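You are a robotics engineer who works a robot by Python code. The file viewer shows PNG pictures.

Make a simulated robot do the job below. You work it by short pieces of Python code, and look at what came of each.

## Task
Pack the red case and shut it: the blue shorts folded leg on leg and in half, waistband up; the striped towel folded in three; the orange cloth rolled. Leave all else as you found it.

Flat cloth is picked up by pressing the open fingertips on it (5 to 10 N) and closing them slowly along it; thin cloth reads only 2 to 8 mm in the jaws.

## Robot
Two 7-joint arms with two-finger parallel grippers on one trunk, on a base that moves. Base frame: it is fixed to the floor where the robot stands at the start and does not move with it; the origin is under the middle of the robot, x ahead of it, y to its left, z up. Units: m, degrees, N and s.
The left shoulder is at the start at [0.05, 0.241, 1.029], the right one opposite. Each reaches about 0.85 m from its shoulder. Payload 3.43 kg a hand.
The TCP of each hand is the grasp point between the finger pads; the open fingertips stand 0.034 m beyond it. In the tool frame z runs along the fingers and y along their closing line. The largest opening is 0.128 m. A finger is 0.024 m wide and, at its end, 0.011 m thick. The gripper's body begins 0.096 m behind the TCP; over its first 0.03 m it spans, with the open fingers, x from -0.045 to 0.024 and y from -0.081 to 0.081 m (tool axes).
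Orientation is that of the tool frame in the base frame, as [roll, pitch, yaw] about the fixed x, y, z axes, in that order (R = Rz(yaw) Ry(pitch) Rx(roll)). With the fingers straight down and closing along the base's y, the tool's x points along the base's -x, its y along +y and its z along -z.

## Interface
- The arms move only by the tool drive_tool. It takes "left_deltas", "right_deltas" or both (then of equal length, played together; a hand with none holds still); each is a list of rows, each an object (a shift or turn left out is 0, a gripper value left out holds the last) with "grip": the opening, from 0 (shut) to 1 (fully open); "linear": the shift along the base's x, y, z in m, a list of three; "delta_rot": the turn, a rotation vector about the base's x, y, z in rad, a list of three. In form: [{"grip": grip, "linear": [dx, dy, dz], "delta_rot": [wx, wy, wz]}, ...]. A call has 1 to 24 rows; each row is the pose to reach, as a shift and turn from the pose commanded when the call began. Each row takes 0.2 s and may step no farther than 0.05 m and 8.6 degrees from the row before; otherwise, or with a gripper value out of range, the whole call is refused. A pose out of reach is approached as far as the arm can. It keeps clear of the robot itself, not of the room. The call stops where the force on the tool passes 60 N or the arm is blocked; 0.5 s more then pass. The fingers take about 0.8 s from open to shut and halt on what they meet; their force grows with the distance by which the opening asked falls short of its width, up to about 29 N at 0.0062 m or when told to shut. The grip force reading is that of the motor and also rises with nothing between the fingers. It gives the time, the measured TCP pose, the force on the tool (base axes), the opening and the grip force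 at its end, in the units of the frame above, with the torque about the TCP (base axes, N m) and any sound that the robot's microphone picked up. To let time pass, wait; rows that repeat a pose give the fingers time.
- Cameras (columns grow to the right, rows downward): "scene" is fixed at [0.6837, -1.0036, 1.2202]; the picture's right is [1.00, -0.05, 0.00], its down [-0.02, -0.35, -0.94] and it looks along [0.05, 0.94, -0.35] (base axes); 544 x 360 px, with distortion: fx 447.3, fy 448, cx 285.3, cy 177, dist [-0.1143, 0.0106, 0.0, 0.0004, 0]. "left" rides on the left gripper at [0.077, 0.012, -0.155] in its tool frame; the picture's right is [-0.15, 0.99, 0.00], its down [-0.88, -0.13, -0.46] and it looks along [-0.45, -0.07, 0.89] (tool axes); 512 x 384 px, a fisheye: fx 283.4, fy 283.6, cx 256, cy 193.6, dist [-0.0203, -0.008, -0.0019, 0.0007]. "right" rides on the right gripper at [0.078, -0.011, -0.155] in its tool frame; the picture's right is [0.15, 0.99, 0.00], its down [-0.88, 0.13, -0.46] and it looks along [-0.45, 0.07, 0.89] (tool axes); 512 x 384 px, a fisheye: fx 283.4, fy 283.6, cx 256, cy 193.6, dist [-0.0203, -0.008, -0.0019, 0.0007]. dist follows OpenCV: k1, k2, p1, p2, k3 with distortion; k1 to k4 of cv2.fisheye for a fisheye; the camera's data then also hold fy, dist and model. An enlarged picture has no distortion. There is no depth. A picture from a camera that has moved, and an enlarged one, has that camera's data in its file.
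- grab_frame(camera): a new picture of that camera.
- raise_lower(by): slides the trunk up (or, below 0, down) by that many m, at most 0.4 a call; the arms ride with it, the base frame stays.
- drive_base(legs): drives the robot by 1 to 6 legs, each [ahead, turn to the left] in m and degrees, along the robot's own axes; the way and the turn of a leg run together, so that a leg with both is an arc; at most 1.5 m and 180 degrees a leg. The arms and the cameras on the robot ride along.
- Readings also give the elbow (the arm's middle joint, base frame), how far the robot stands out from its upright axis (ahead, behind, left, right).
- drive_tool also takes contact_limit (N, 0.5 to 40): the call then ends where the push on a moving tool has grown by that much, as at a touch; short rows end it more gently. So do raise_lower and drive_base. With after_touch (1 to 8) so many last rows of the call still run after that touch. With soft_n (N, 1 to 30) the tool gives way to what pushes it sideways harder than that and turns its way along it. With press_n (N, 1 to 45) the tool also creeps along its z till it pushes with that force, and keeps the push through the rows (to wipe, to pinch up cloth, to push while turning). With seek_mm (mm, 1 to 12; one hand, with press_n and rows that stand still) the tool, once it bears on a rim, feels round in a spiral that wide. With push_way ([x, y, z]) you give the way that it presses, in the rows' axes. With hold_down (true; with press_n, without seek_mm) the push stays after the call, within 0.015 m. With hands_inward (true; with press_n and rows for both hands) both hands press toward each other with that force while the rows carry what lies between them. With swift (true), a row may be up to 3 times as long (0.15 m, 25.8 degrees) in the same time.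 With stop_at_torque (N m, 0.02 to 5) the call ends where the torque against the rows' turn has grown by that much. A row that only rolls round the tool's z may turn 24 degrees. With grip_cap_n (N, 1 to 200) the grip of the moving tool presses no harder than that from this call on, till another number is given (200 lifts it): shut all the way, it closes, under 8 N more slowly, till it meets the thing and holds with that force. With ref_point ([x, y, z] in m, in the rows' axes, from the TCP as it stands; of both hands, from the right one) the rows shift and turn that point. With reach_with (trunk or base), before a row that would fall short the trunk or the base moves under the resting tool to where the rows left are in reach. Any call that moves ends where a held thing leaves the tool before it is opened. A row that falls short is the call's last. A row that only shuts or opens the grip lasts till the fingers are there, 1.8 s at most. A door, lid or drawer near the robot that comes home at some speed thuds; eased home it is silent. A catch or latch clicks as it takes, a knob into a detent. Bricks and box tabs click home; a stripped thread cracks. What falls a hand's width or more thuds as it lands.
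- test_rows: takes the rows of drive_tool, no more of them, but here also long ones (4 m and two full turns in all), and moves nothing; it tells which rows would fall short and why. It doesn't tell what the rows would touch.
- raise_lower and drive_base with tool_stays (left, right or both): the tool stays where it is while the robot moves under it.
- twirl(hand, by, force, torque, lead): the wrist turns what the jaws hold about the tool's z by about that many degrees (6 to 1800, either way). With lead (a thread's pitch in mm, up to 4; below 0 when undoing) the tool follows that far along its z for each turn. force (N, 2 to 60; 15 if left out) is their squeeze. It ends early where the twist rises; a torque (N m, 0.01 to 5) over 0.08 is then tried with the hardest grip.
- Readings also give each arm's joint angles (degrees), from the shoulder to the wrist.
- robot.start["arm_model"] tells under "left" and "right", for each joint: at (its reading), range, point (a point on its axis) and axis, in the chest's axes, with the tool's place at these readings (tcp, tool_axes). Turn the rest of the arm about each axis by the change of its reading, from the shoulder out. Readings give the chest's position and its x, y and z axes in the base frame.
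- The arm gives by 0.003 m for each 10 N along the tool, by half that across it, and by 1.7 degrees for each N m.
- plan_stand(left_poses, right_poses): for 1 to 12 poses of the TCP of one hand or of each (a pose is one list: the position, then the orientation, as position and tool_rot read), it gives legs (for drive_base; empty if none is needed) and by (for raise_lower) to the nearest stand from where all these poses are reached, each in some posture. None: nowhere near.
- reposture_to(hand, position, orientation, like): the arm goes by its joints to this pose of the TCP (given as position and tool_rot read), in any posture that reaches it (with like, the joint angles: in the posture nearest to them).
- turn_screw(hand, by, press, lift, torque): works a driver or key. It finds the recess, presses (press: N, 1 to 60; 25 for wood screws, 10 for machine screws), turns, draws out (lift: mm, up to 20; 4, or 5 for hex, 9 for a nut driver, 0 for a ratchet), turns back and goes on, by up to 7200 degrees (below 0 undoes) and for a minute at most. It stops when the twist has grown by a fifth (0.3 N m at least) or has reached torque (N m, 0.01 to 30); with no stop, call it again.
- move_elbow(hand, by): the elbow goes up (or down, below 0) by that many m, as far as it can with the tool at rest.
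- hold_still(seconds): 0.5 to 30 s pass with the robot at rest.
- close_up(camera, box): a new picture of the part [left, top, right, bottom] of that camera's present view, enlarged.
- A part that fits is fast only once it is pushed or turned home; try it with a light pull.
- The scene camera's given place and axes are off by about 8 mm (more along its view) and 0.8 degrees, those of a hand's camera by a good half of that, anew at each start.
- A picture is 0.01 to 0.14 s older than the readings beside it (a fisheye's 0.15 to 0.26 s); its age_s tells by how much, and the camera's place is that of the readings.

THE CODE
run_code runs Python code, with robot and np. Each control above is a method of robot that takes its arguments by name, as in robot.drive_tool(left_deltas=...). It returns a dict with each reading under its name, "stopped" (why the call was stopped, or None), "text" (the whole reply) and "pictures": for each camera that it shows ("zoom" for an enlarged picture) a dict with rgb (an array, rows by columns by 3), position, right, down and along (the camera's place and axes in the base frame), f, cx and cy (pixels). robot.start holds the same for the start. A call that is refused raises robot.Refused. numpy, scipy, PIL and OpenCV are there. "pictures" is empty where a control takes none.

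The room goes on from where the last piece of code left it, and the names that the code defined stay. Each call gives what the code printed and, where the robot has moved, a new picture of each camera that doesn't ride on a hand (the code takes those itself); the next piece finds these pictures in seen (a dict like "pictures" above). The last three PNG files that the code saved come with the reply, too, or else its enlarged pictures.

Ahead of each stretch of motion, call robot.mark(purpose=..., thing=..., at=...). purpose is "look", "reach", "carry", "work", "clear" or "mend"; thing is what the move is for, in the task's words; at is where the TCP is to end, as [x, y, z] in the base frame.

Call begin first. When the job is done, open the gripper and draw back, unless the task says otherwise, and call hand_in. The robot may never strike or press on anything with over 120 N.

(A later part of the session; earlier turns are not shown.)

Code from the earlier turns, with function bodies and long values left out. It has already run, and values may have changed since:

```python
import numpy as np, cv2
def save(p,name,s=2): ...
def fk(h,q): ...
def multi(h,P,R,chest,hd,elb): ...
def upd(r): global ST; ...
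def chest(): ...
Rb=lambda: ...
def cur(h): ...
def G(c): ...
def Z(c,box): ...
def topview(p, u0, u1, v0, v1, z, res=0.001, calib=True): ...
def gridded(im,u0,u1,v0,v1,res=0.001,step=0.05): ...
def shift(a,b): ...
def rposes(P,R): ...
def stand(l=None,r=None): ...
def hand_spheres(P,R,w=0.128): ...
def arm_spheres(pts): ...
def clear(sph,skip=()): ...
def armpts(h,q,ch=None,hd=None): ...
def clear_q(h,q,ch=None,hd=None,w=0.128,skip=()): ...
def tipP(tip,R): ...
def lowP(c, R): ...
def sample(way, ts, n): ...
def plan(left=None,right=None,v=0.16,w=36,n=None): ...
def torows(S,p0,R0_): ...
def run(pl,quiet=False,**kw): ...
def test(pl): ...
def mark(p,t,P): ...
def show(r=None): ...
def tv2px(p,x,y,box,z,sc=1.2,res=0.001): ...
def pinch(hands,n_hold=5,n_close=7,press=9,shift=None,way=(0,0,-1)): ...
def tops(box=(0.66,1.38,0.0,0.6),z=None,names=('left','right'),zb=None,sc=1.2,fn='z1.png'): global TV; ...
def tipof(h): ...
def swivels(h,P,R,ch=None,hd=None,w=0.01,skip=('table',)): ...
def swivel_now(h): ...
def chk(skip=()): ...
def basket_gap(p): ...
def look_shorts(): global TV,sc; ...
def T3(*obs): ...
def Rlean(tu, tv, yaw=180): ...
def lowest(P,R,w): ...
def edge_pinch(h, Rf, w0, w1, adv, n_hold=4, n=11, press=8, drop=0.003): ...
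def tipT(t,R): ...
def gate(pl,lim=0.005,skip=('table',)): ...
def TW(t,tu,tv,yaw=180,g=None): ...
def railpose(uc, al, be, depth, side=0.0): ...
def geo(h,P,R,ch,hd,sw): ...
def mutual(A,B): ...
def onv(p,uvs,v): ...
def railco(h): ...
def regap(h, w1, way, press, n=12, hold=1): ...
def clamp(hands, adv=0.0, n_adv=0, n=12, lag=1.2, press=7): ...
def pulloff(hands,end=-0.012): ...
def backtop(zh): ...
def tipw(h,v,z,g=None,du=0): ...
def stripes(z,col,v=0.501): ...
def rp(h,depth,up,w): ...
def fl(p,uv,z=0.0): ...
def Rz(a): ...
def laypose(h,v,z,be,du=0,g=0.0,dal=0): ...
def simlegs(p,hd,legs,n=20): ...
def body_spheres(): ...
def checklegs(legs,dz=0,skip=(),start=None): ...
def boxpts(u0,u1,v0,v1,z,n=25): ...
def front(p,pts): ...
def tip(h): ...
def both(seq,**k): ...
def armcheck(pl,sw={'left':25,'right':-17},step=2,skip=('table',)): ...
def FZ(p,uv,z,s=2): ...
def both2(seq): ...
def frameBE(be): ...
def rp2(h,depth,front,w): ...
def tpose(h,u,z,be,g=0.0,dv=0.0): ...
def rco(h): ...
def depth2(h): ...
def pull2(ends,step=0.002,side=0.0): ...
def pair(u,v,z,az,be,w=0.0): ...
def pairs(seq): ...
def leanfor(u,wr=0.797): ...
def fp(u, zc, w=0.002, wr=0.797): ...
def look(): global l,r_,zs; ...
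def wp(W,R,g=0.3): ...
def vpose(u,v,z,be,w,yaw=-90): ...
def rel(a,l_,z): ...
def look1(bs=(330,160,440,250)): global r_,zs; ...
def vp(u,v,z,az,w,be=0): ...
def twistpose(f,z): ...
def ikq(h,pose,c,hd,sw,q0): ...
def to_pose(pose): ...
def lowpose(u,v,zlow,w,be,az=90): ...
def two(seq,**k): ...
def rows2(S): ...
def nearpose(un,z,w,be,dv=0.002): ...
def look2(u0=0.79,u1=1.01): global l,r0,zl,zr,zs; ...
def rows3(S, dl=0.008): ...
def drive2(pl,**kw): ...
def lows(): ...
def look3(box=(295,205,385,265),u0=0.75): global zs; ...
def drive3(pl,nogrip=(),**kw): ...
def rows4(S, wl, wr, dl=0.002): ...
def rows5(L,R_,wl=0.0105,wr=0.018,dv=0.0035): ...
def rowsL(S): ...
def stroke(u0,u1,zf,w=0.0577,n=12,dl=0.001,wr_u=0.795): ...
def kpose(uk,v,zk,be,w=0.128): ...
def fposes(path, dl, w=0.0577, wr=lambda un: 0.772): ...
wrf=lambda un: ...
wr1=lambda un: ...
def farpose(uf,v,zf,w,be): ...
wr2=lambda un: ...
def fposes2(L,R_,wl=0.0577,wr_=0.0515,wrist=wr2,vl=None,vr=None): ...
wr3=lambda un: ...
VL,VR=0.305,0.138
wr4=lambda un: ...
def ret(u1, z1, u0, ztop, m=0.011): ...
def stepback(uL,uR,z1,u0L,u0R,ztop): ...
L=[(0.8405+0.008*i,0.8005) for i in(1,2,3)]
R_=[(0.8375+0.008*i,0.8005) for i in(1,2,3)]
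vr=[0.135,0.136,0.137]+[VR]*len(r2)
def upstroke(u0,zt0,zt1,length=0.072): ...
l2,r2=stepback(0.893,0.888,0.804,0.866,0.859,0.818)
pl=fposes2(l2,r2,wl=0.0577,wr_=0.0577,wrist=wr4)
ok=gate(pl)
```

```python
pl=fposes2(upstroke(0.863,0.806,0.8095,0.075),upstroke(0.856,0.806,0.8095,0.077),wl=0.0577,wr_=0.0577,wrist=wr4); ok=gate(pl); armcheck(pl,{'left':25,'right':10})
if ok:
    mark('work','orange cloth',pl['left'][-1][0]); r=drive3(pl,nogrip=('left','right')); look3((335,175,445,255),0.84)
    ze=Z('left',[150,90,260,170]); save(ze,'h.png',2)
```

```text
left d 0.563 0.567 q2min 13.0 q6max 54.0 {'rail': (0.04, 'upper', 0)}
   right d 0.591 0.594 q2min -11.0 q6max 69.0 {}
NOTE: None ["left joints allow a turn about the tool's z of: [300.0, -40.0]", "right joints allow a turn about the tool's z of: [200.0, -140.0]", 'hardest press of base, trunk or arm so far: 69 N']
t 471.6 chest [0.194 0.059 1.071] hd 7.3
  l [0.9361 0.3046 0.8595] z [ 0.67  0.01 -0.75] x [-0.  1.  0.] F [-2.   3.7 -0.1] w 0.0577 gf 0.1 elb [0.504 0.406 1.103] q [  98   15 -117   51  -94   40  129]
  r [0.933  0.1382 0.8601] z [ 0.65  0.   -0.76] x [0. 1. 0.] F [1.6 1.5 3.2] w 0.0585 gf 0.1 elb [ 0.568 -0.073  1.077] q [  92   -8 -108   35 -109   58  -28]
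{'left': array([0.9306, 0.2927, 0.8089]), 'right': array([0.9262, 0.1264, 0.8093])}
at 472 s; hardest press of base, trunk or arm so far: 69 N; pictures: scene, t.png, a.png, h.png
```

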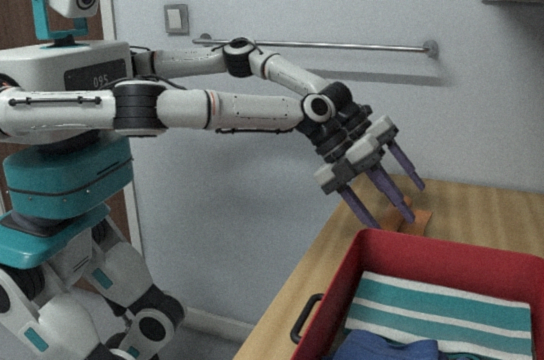

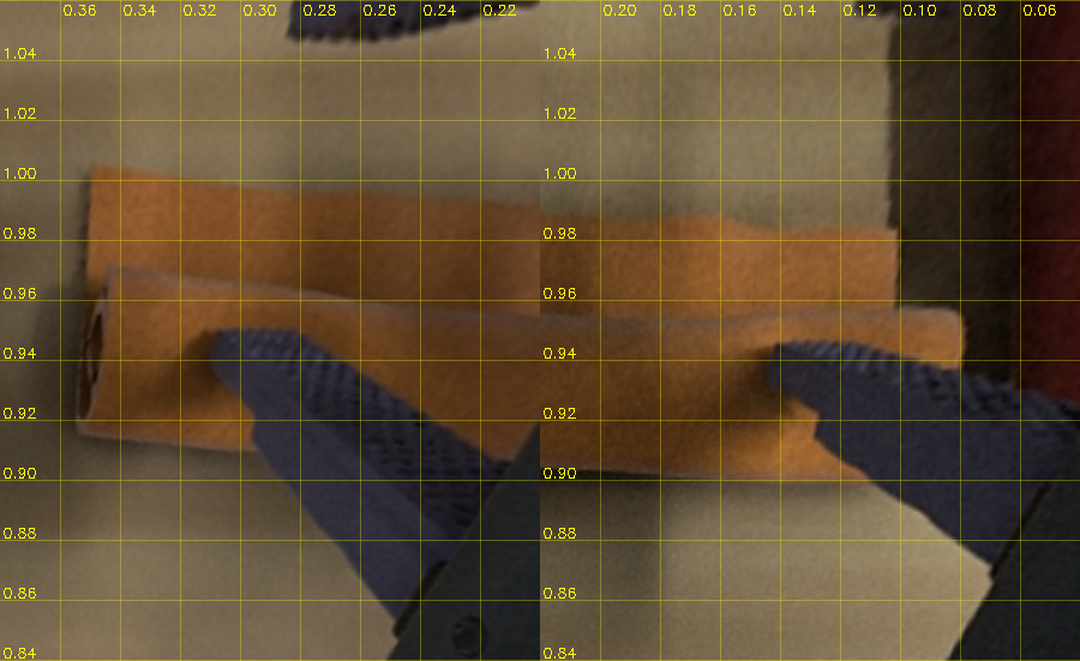

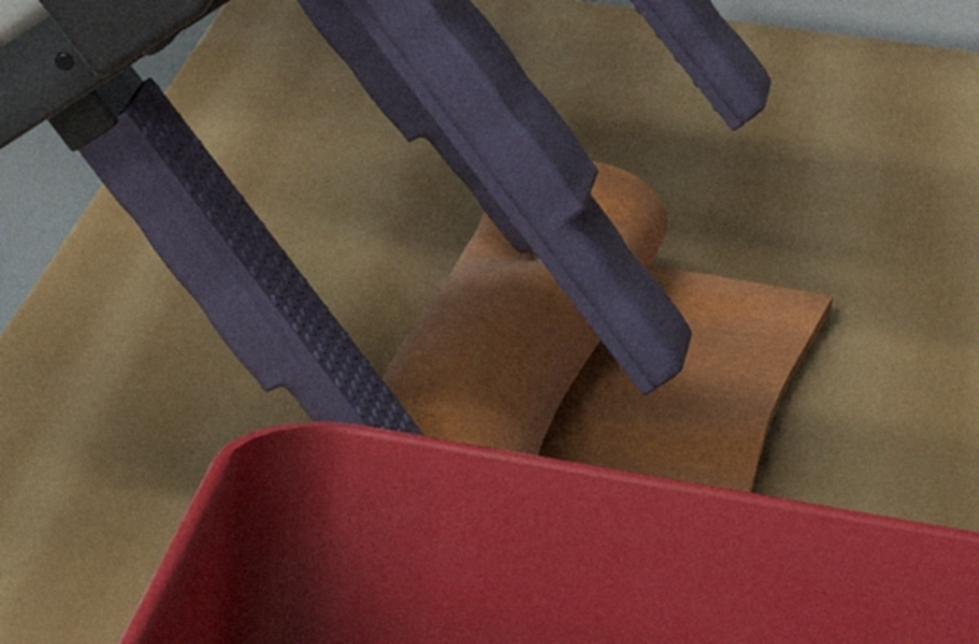

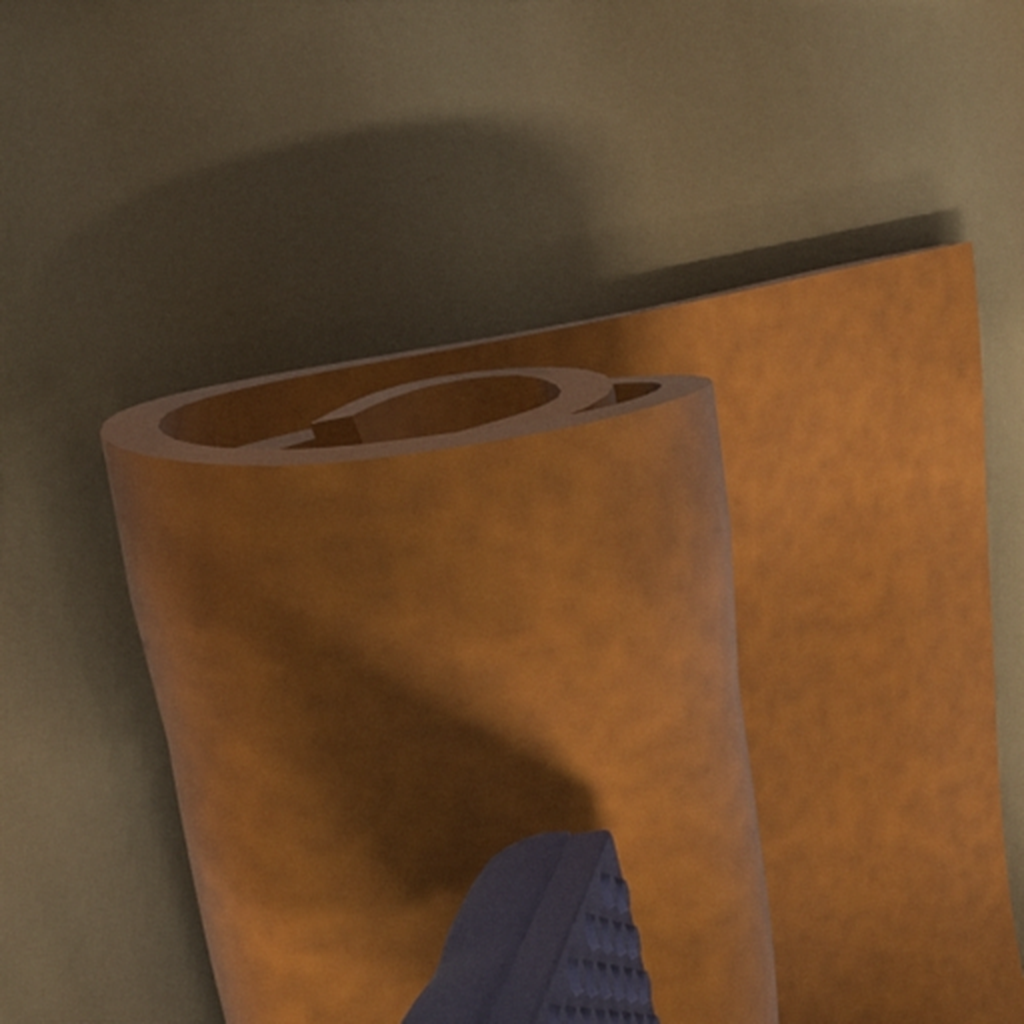

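```python
l2,r2=stepback(0.938,0.933,0.8095,0.908,0.90,0.824)
pl=fposes2(l2,r2,wl=0.0577,wr_=0.0577,wrist=wr4); ok=gate(pl); armcheck(pl,{'left':25,'right':10})
if ok:
    mark('work','orange cloth',pl['left'][-1][0]); r=drive3(pl,nogrip=('left','right')); look3((335,175,445,255),0.84)
```

```text
left d 0.564 0.567 q2min 13.0 q6max 49.0 {'rail': (0.04, 'upper', 10)}
   right d 0.592 0.594 q2min -11.0 q6max 67.0 {}
NOTE: None ["left joints allow a turn about the tool's z of: [290.0, -50.0]", "right joints allow a turn about the tool's z of: [210.0, -140.0]", 'hardest press of base, trunk or arm so far: 69 N']
t 475.1 chest [0.194 0.058 1.071] hd 7.3
  l [0.9111 0.3048 0.8312] z [ 0.57 -0.01 -0.82] x [ 0.  1. -0.] F [-1.5  2.2  0.7] w 0.0577 gf 0.1 elb [0.503 0.41  1.094] q [  96   16 -115   51  -89   45  124]
  r [0.9046 0.1383 0.8301] z [ 0.54 -0.01 -0.84] x [-0.    1.   -0.01] F [1.7 2.2 2.2] w 0.0585 gf 0.1 elb [ 0.567 -0.072  1.068] q [  90   -8 -105   34 -104   62  -33]
{'left': array([0.8992, 0.3167, 0.7817]), 'right': array([0.8905, 0.15  , 0.7808])}
at 475 s; hardest press of base, trunk or arm so far: 69 N; pictures: scene, t.png, h.png, a.png
```

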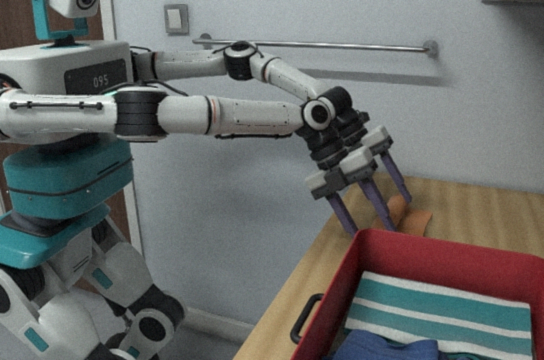

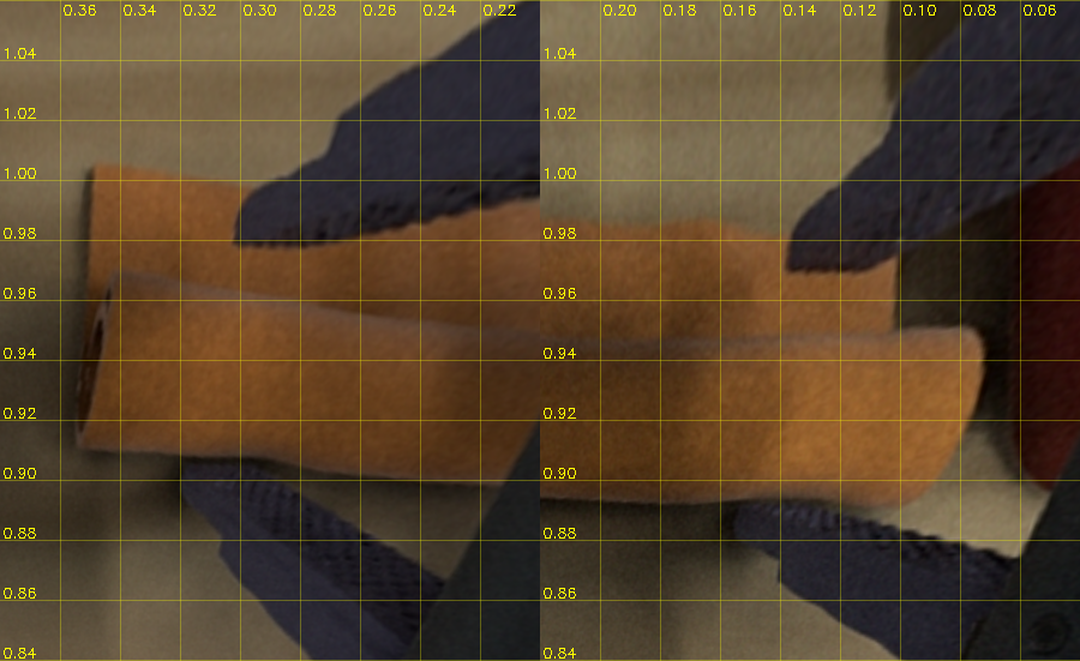

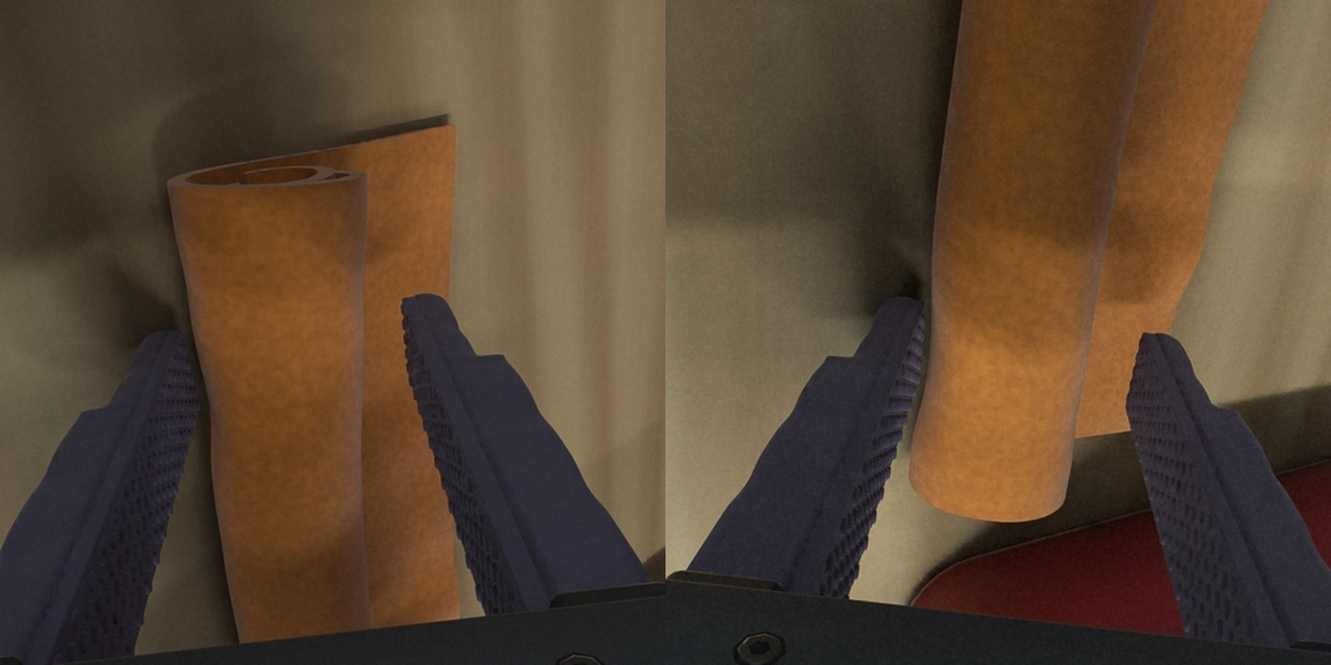

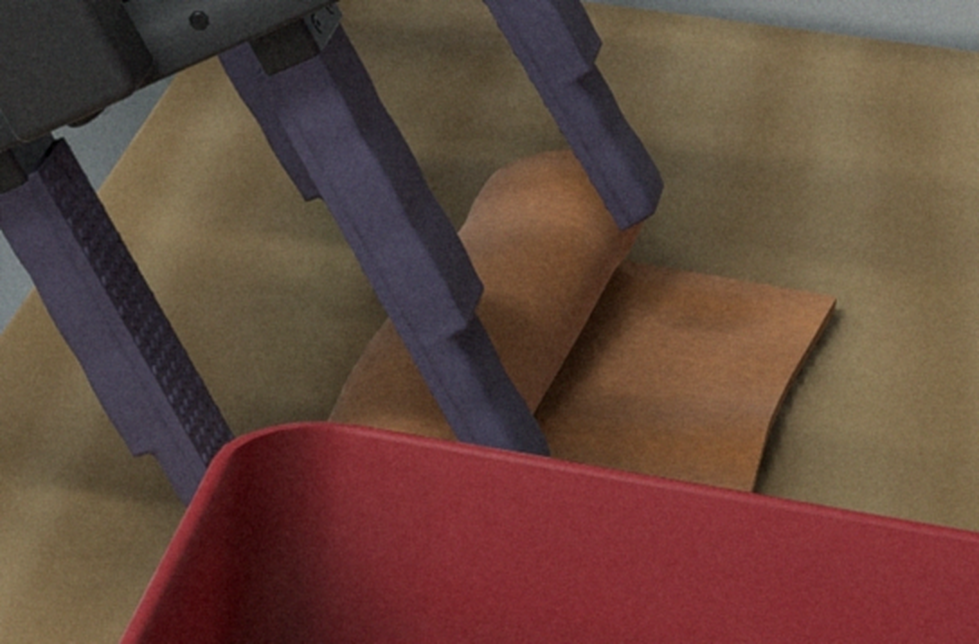

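```python
pl=fposes2(upstroke(0.906,0.809,0.812,0.086),upstroke(0.897,0.809,0.812,0.086),wl=0.0577,wr_=0.0577,wrist=wr4); ok=gate(pl); armcheck(pl,{'left':25,'right':10})
if ok:
    mark('work','orange cloth',pl['left'][-1][0]); r=drive3(pl,nogrip=('left','right')); look3((350,175,460,255),0.87)
```

```text
left d 0.566 0.574 q2min 11.0 q6max 45.0 {'rail': (0.046, 'upper', 0)}
   right d 0.593 0.6 q2min -13.0 q6max 62.0 {}
NOTE: None ["left joints allow a turn about the tool's z of: [330.0, -60.0]", "right joints allow a turn about the tool's z of: [200.0, -160.0]", 'hardest press of base, trunk or arm so far: 69 N']
t 477.8 chest [0.194 0.058 1.071] hd 7.3
  l [0.9795 0.3055 0.862 ] z [ 0.84  0.   -0.55] x [-0.    1.   -0.01] F [-2.7  4.3  1.2] w 0.0577 gf 0.1 elb [0.51  0.395 1.08 ] q [  94   13 -120   47 -116   24  150]
  r [0.9717 0.1374 0.8625] z [ 0.81  0.   -0.59] x [0. 1. 0.] F [3.4 2.6 2.9] w 0.0585 gf 0.1 elb [ 0.564 -0.063  1.06 ] q [  89  -10 -114   31 -121   48  -17]
{'left': array([0.9871, 0.3173, 0.8116]), 'right': array([0.9766, 0.1256, 0.8115])}
at 478 s; hardest press of base, trunk or arm so far: 69 N; pictures: scene, t.png, h.png, a.png
```

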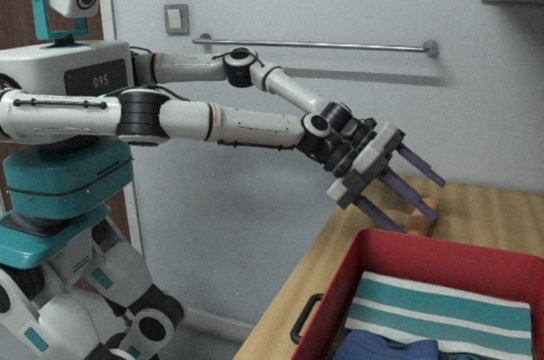

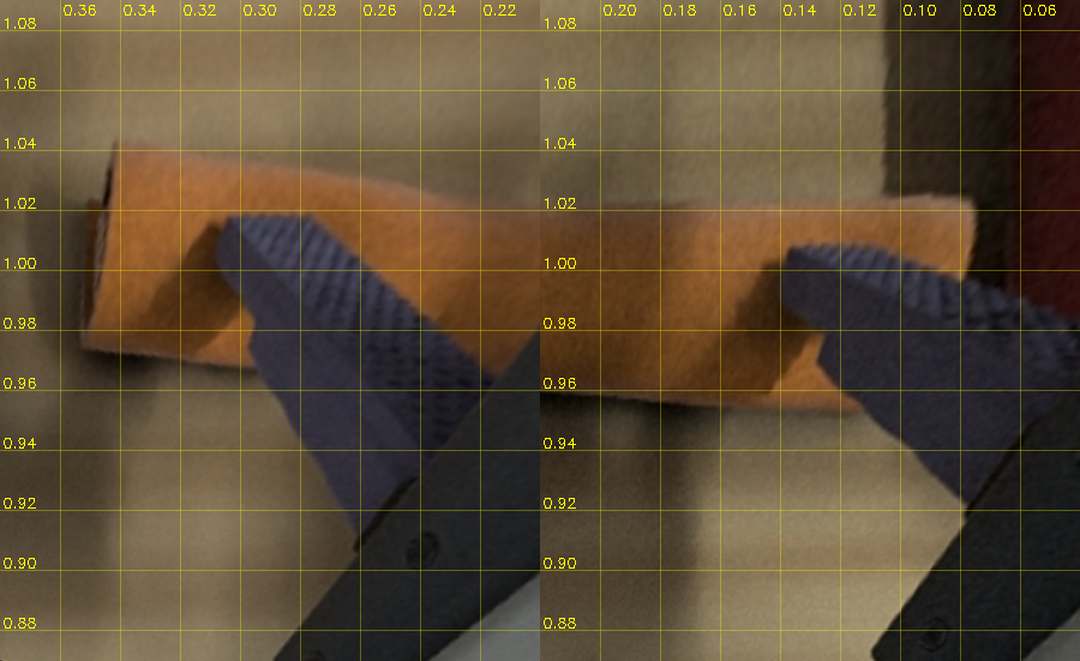

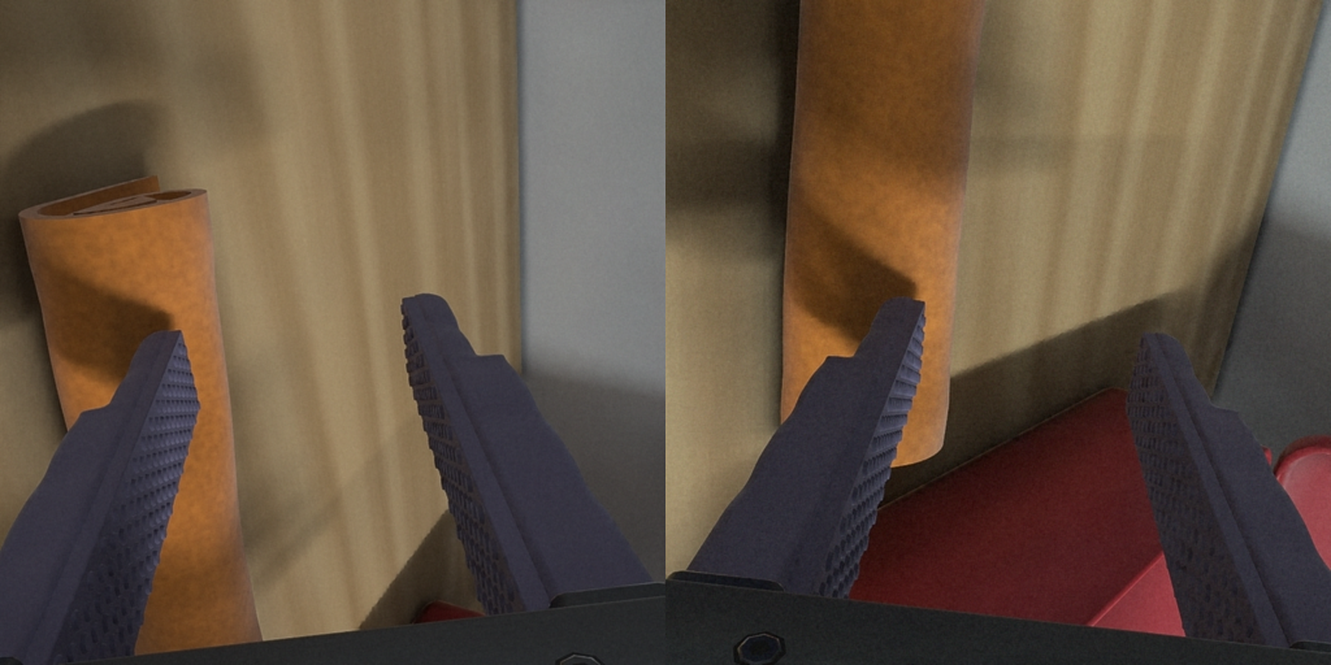

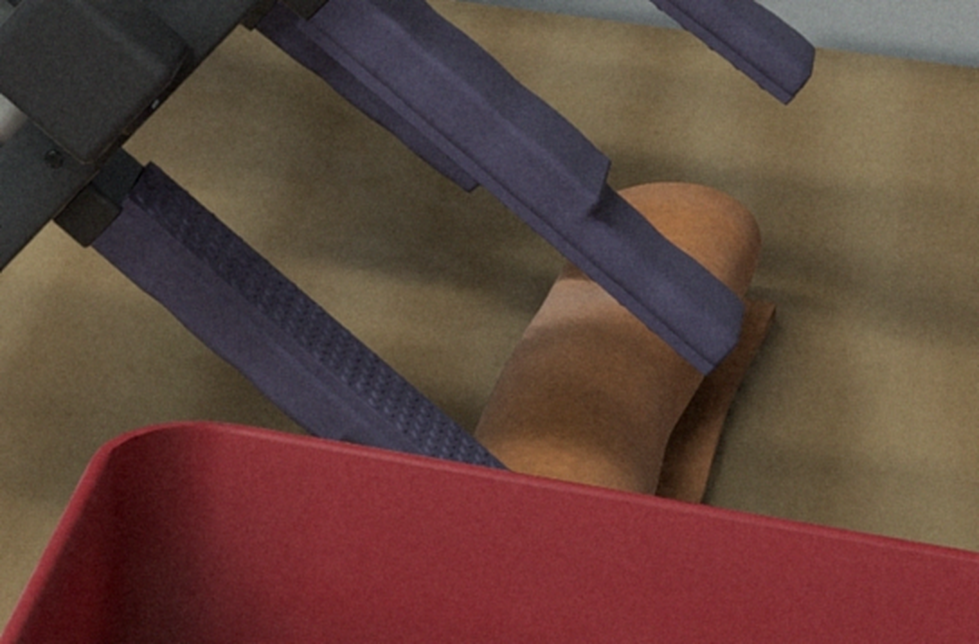

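```python
F=np.r_[0,0,0,[0.5*f+0.5*(3*f*f-2*f**3) for f in np.linspace(0,1,13)[1:]]]
zz=[0.806,0.802]+[0.8005]*(len(F)-2)
pl=fposes2([(0.992-0.159*f,z) for f,z in zip(F,zz)],[(0.983-0.152*f,z) for f,z in zip(F,zz)],wl=0.0577,wr_=0.0577,wrist=wr4); ok=gate(pl); armcheck(pl,{'left':25,'right':10})
if ok:
    mark('carry','orange cloth',pl['left'][-1][0]); r=drive3(pl,nogrip=('left','right'),press_n=4,push_way=[0,0,-1]); look3((295,190,400,265),0.77)
```

```text
left d 0.562 0.576 q2min 11.0 q6max 63.0 {'rail': (0.038, 'upper', 12)}
   right d 0.59 0.601 q2min -14.0 q6max 75.0 {}
NOTE: None ["left joints allow a turn about the tool's z of: [290.0, -50.0]", "right joints allow a turn about the tool's z of: [210.0, -130.0]", 'hardest press of base, trunk or arm so far: 69 N']
t 481.3 chest [0.194 0.058 1.071] hd 7.3
  l [0.8489 0.3051 0.8316] z [ 0.32  0.   -0.95] x [0.01 1.   0.01] F [-0.5  1.8  0.3] w 0.0577 gf 0.1 elb [0.5   0.417 1.106] q [  98   18 -112   54  -81   63  119]
  r [0.8485 0.1386 0.8485] z [ 0.32  0.01 -0.95] x [-0.    1.    0.01] F [1.5 0.8 2. ] w 0.0585 gf 0.1 elb [ 0.572 -0.084  1.086] q [ 93  -6 -99  39 -95  75 -36]
{'left': array([0.8238, 0.2935, 0.7872]), 'right': array([0.8229, 0.1268, 0.8041])}
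at 481 s; hardest press of base, trunk or arm so far: 69 N; pictures: scene, t.png, h.png, a.png
```

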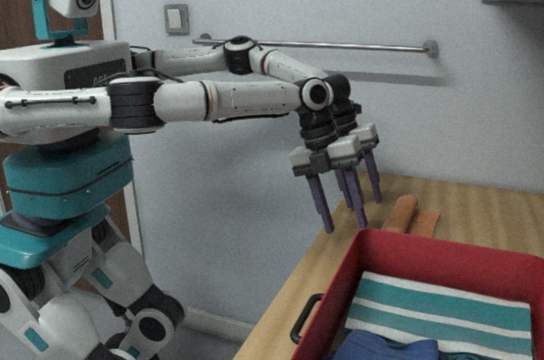

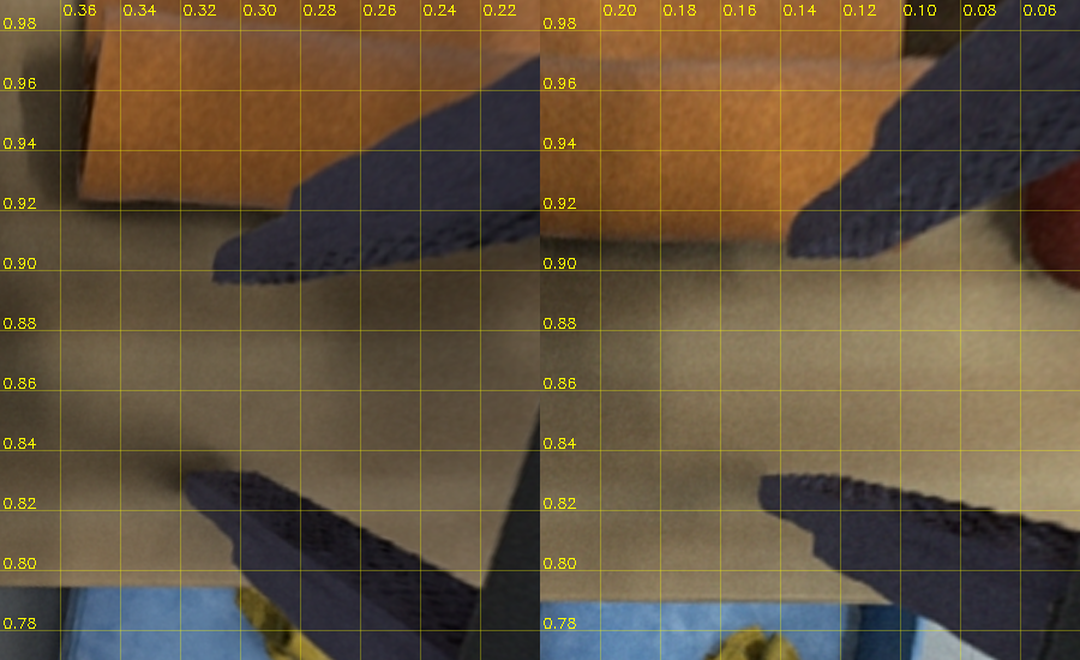

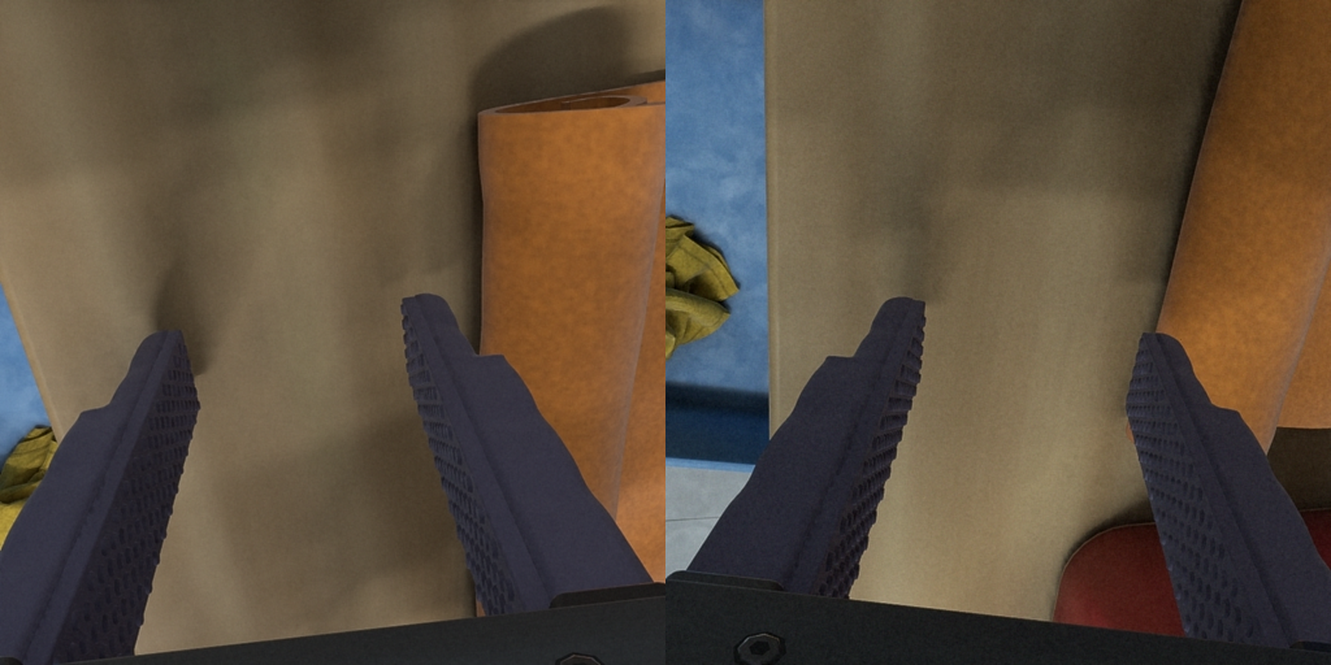

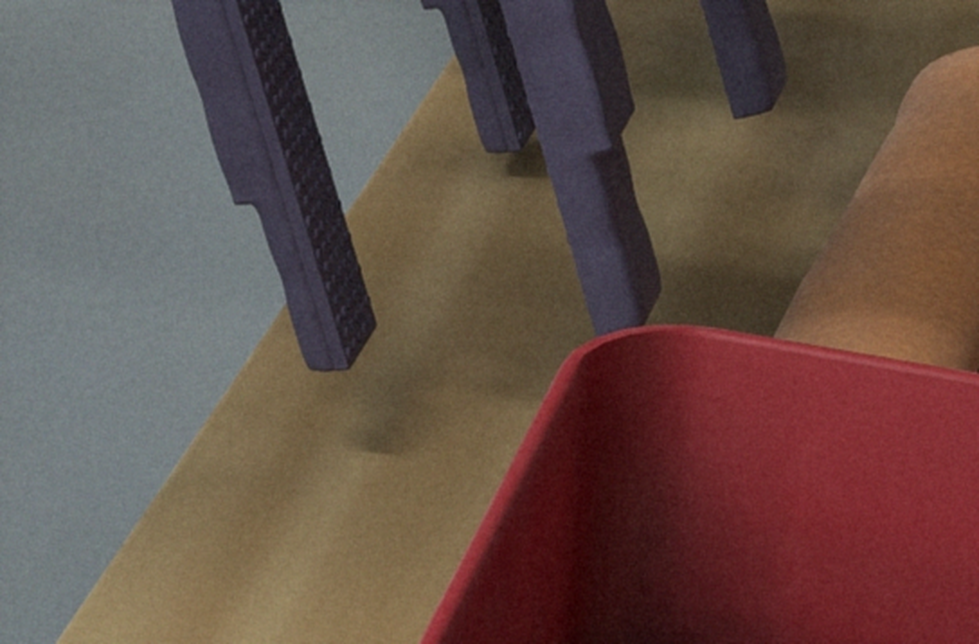

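```python
wr5=lambda un:np.interp(un,[0.83,0.92,1.02],[0.776,0.78,0.783])
def both(L,R_,wlw=0.012):
    a=fposes2(L,None,wl=0.0577,wrist=lambda un:wr5(un)+wlw*np.clip((un-0.9)/0.1,0,1.6)); b=fposes2(None,R_,wr_=0.0577,wrist=wr5); return {**a,**b}
L=[(0.87,0.783),(0.92,0.782),(0.995,0.812),(0.975,0.782),(1.0,0.81),(1.035,0.814)]; R_=[(0.87,0.783),(0.91,0.782),(0.985,0.812),(0.965,0.782),(0.99,0.81),(1.022,0.814)]
pl=both(L,R_); test(pl); armcheck(pl,{'left':20,'right':5},step=1)
for h in pl: print([round(float(np.degrees(np.arcsin(R[0,2]))),1) for P,R,g in pl[h]])
look3((335,175,445,255),0.84)
```

```text
6 rows: every row is in reach
   left {'table': (0.003, 'finger', 3)}
   right {'table': (0.003, 'finger', 3), 'cleft': (0.037, 'body', 5)}
   left d 0.566 0.597 q2min 4.0 q6max 56.0 {'rail': (0.042, 'upper', 0)}
   right d 0.594 0.61 q2min -20.0 q6max 68.0 {}
[26.0, 36.5, 54.0, 48.9, 55.3, 66.4]
[26.0, 34.8, 54.5, 48.7, 56.1, 66.9]
at 481 s; hardest press of base, trunk or arm so far: 69 N; pictures: scene, t.png, h.png, a.png
```

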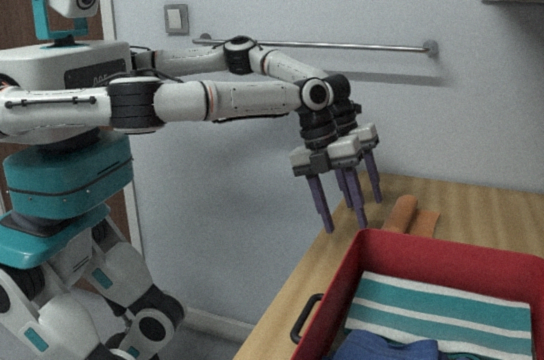

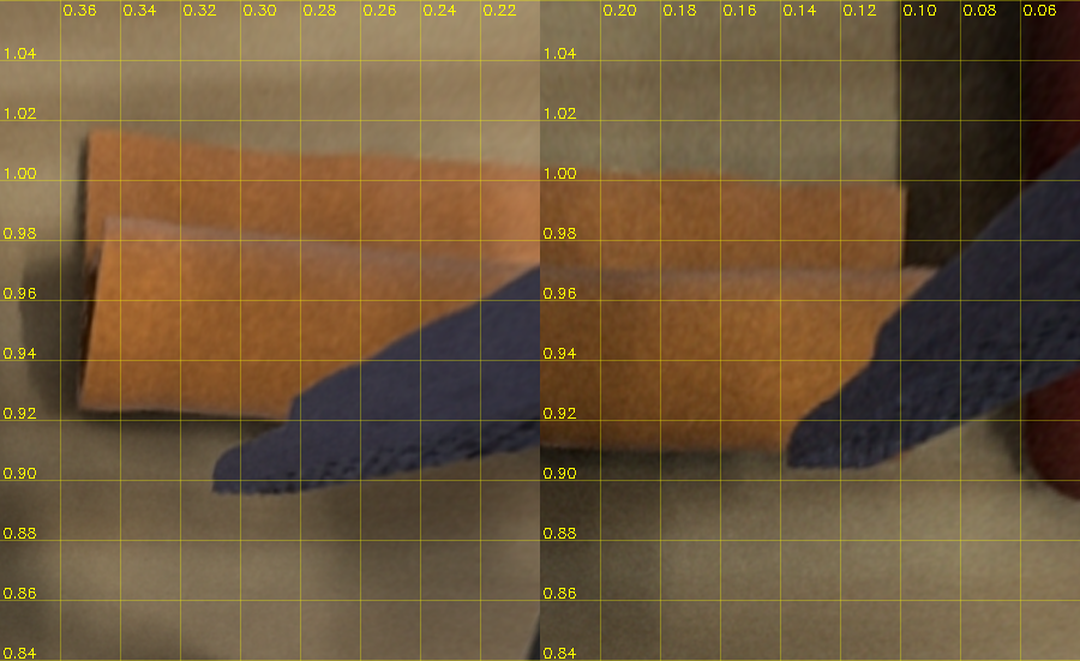

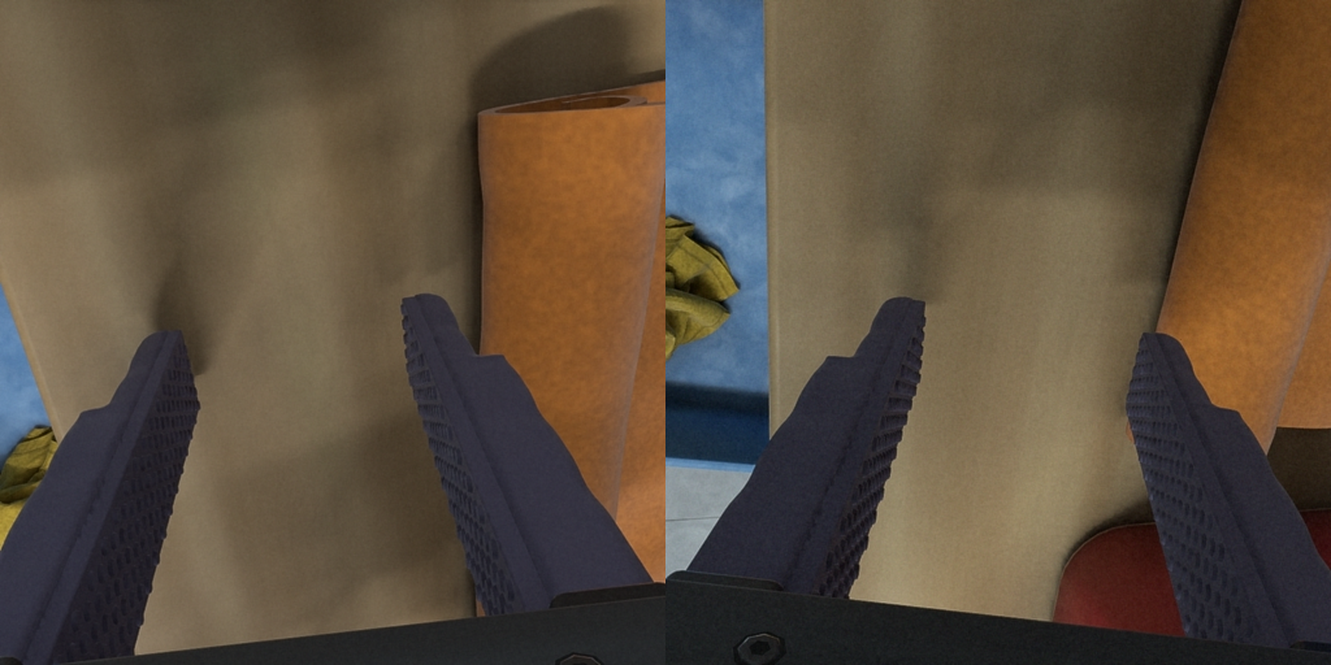

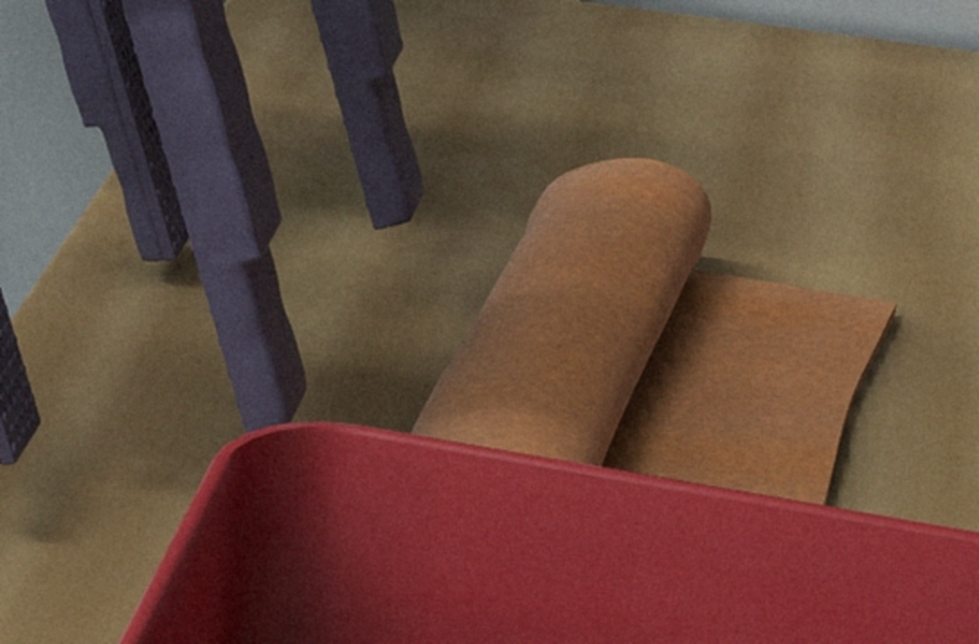

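```python
apL=[(0.84,0.795),(0.855,0.801),(0.875,0.804),(0.893,0.803),(0.904,0.795),(0.909,0.786),(0.914,0.7818)]
apR=[(0.838,0.804),(0.851,0.804),(0.868,0.804),(0.885,0.803),(0.895,0.795),(0.899,0.786),(0.904,0.7818)]
pl=both(apL+upstroke(0.917,0.811,0.815,0.08),apR+upstroke(0.907,0.811,0.815,0.08)); ok=gate(pl); armcheck(pl,{'left':25,'right':10})
if ok:
    mark('work','orange cloth',pl['left'][-1][0]); r=drive3(pl,nogrip=('left','right')); look3((350,175,460,255),0.87)
```

```text
left d 0.564 0.585 q2min 8.0 q6max 61.0 {'rail': (0.04, 'upper', 0)}
   right d 0.592 0.601 q2min -14.0 q6max 74.0 {}
NOTE: None ["left joints allow a turn about the tool's z of: [310.0, -40.0]", "right joints allow a turn about the tool's z of: [200.0, -160.0]", 'hardest press of base, trunk or arm so far: 69 N']
t 485.1 chest [0.194 0.058 1.071] hd 7.3
  l [0.9867 0.3048 0.8658] z [ 0.81 -0.   -0.58] x [ 0.  1. -0.] F [-1.5  3.8 -0.4] w 0.0577 gf 0.1 elb [0.513 0.384 1.072] q [  92   11 -116   40 -105   27  134]
  r [0.9756 0.1376 0.8659] z [ 0.82 -0.   -0.58] x [ 0.  1. -0.] F [2.7 1.6 3.4] w 0.0585 gf 0.0 elb [ 0.562 -0.058  1.058] q [  89  -11 -115   29 -122   47  -18]
{'left': array([0.9923, 0.3167, 0.8152]), 'right': array([0.9814, 0.1495, 0.815 ])}
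at 485 s; hardest press of base, trunk or arm so far: 69 N; pictures: scene, t.png, h.png, a.png
```

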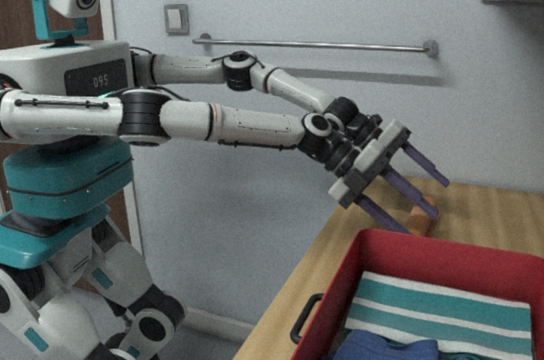

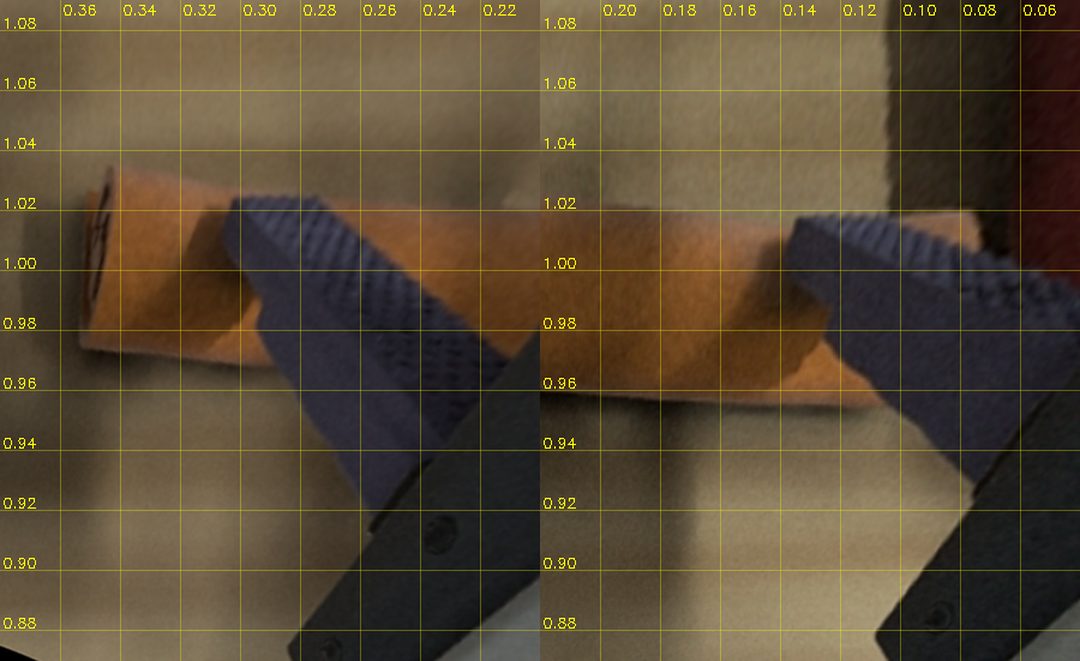

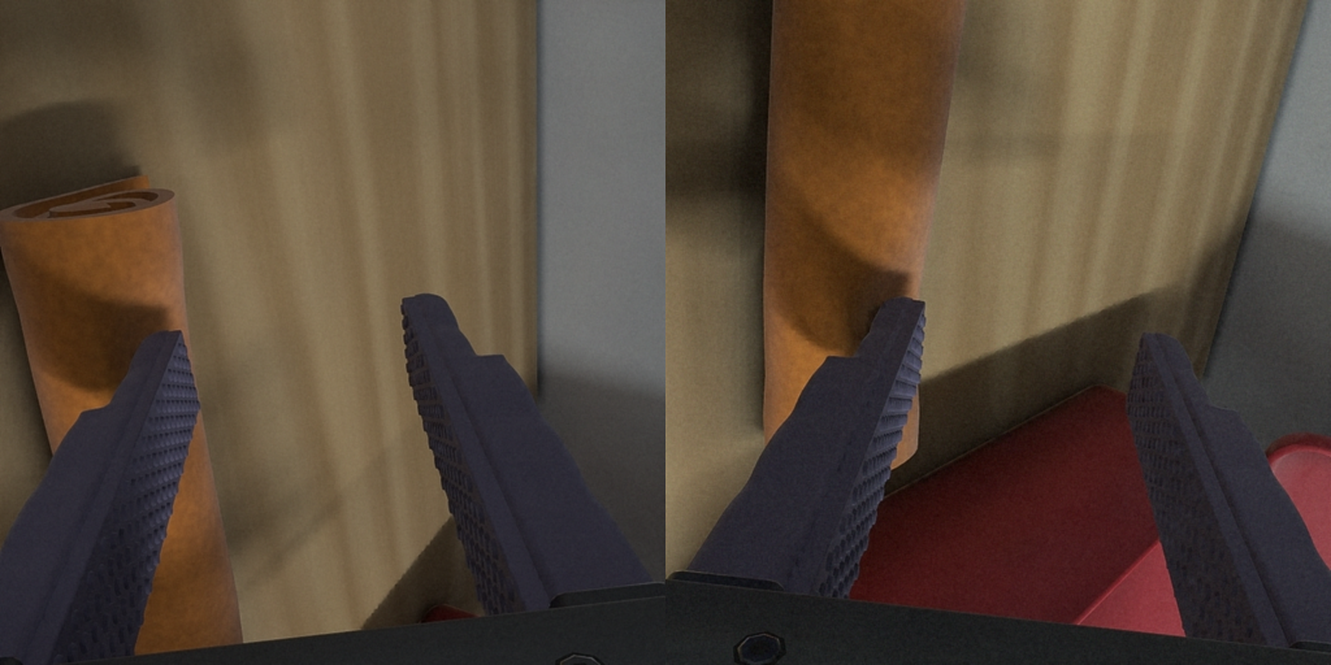

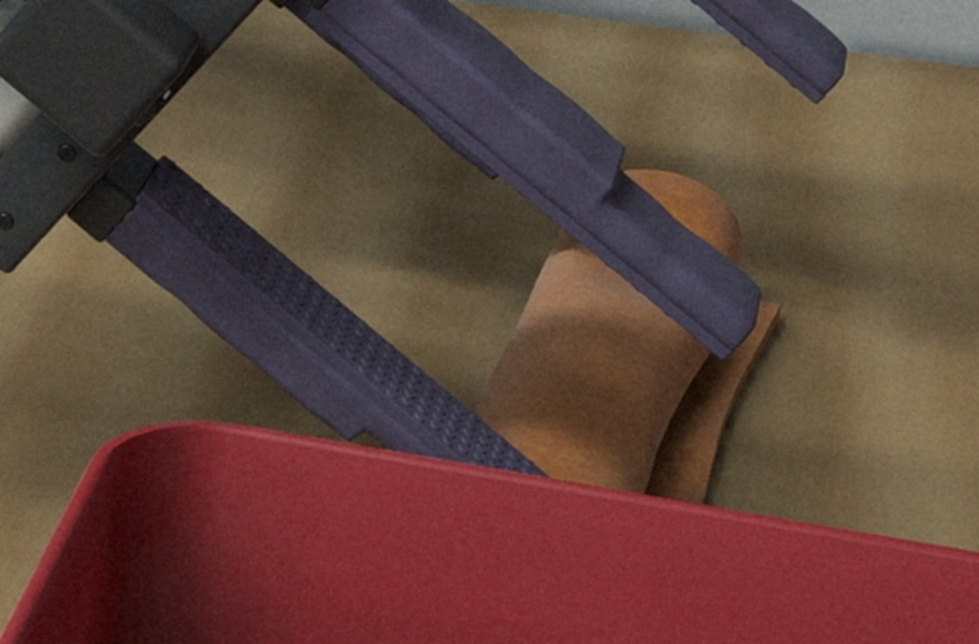

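```python
a=ret(0.987,0.815,0.949,0.826,0.012); b=ret(0.997,0.811,0.961,0.826,0.012)
L=[(0.997,0.812)]+[(0.997,0.811)]*7+b; R_=[(0.987,0.815)]+a+[a[-1]]*7
pl=both(L,R_); ok=gate(pl); armcheck(pl,{'left':25,'right':10})
if ok:
    mark('work','orange cloth',pl['left'][-1][0]); r=drive3(pl,nogrip=('left','right')); look3((350,175,460,255),0.87)
```

```text
left d 0.575 0.586 q2min 8.0 q6max 39.0 {'rail': (0.055, 'upper', 12)}
   right d 0.596 0.601 q2min -14.0 q6max 57.0 {}
NOTE: None ["left joints allow a turn about the tool's z of: [300.0, -40.0]", "right joints allow a turn about the tool's z of: [200.0, -140.0]", 'hardest press of base, trunk or arm so far: 69 N']
t 489.1 chest [0.193 0.058 1.071] hd 7.3
  l [0.9541 0.305  0.8376] z [ 0.71 -0.   -0.7 ] x [ 0.    1.   -0.01] F [-4.1  2.7  8.8] w 0.0569 gf 0.1 elb [0.509 0.394 1.077] q [  93   13 -116   45  -96   34  128]
  r [0.9441 0.1385 0.8317] z [ 0.69 -0.   -0.72] x [-0.  1. -0.] F [1.7 2.5 3.3] w 0.0585 gf 0.1 elb [ 0.564 -0.062  1.054] q [  88  -10 -110   30 -113   52  -27]
{'left': array([0.9518, 0.3167, 0.787 ]), 'right': array([0.9402, 0.1504, 0.7807])}
at 489 s; hardest press of base, trunk or arm so far: 69 N; pictures: scene, t.png, h.png, a.png
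```

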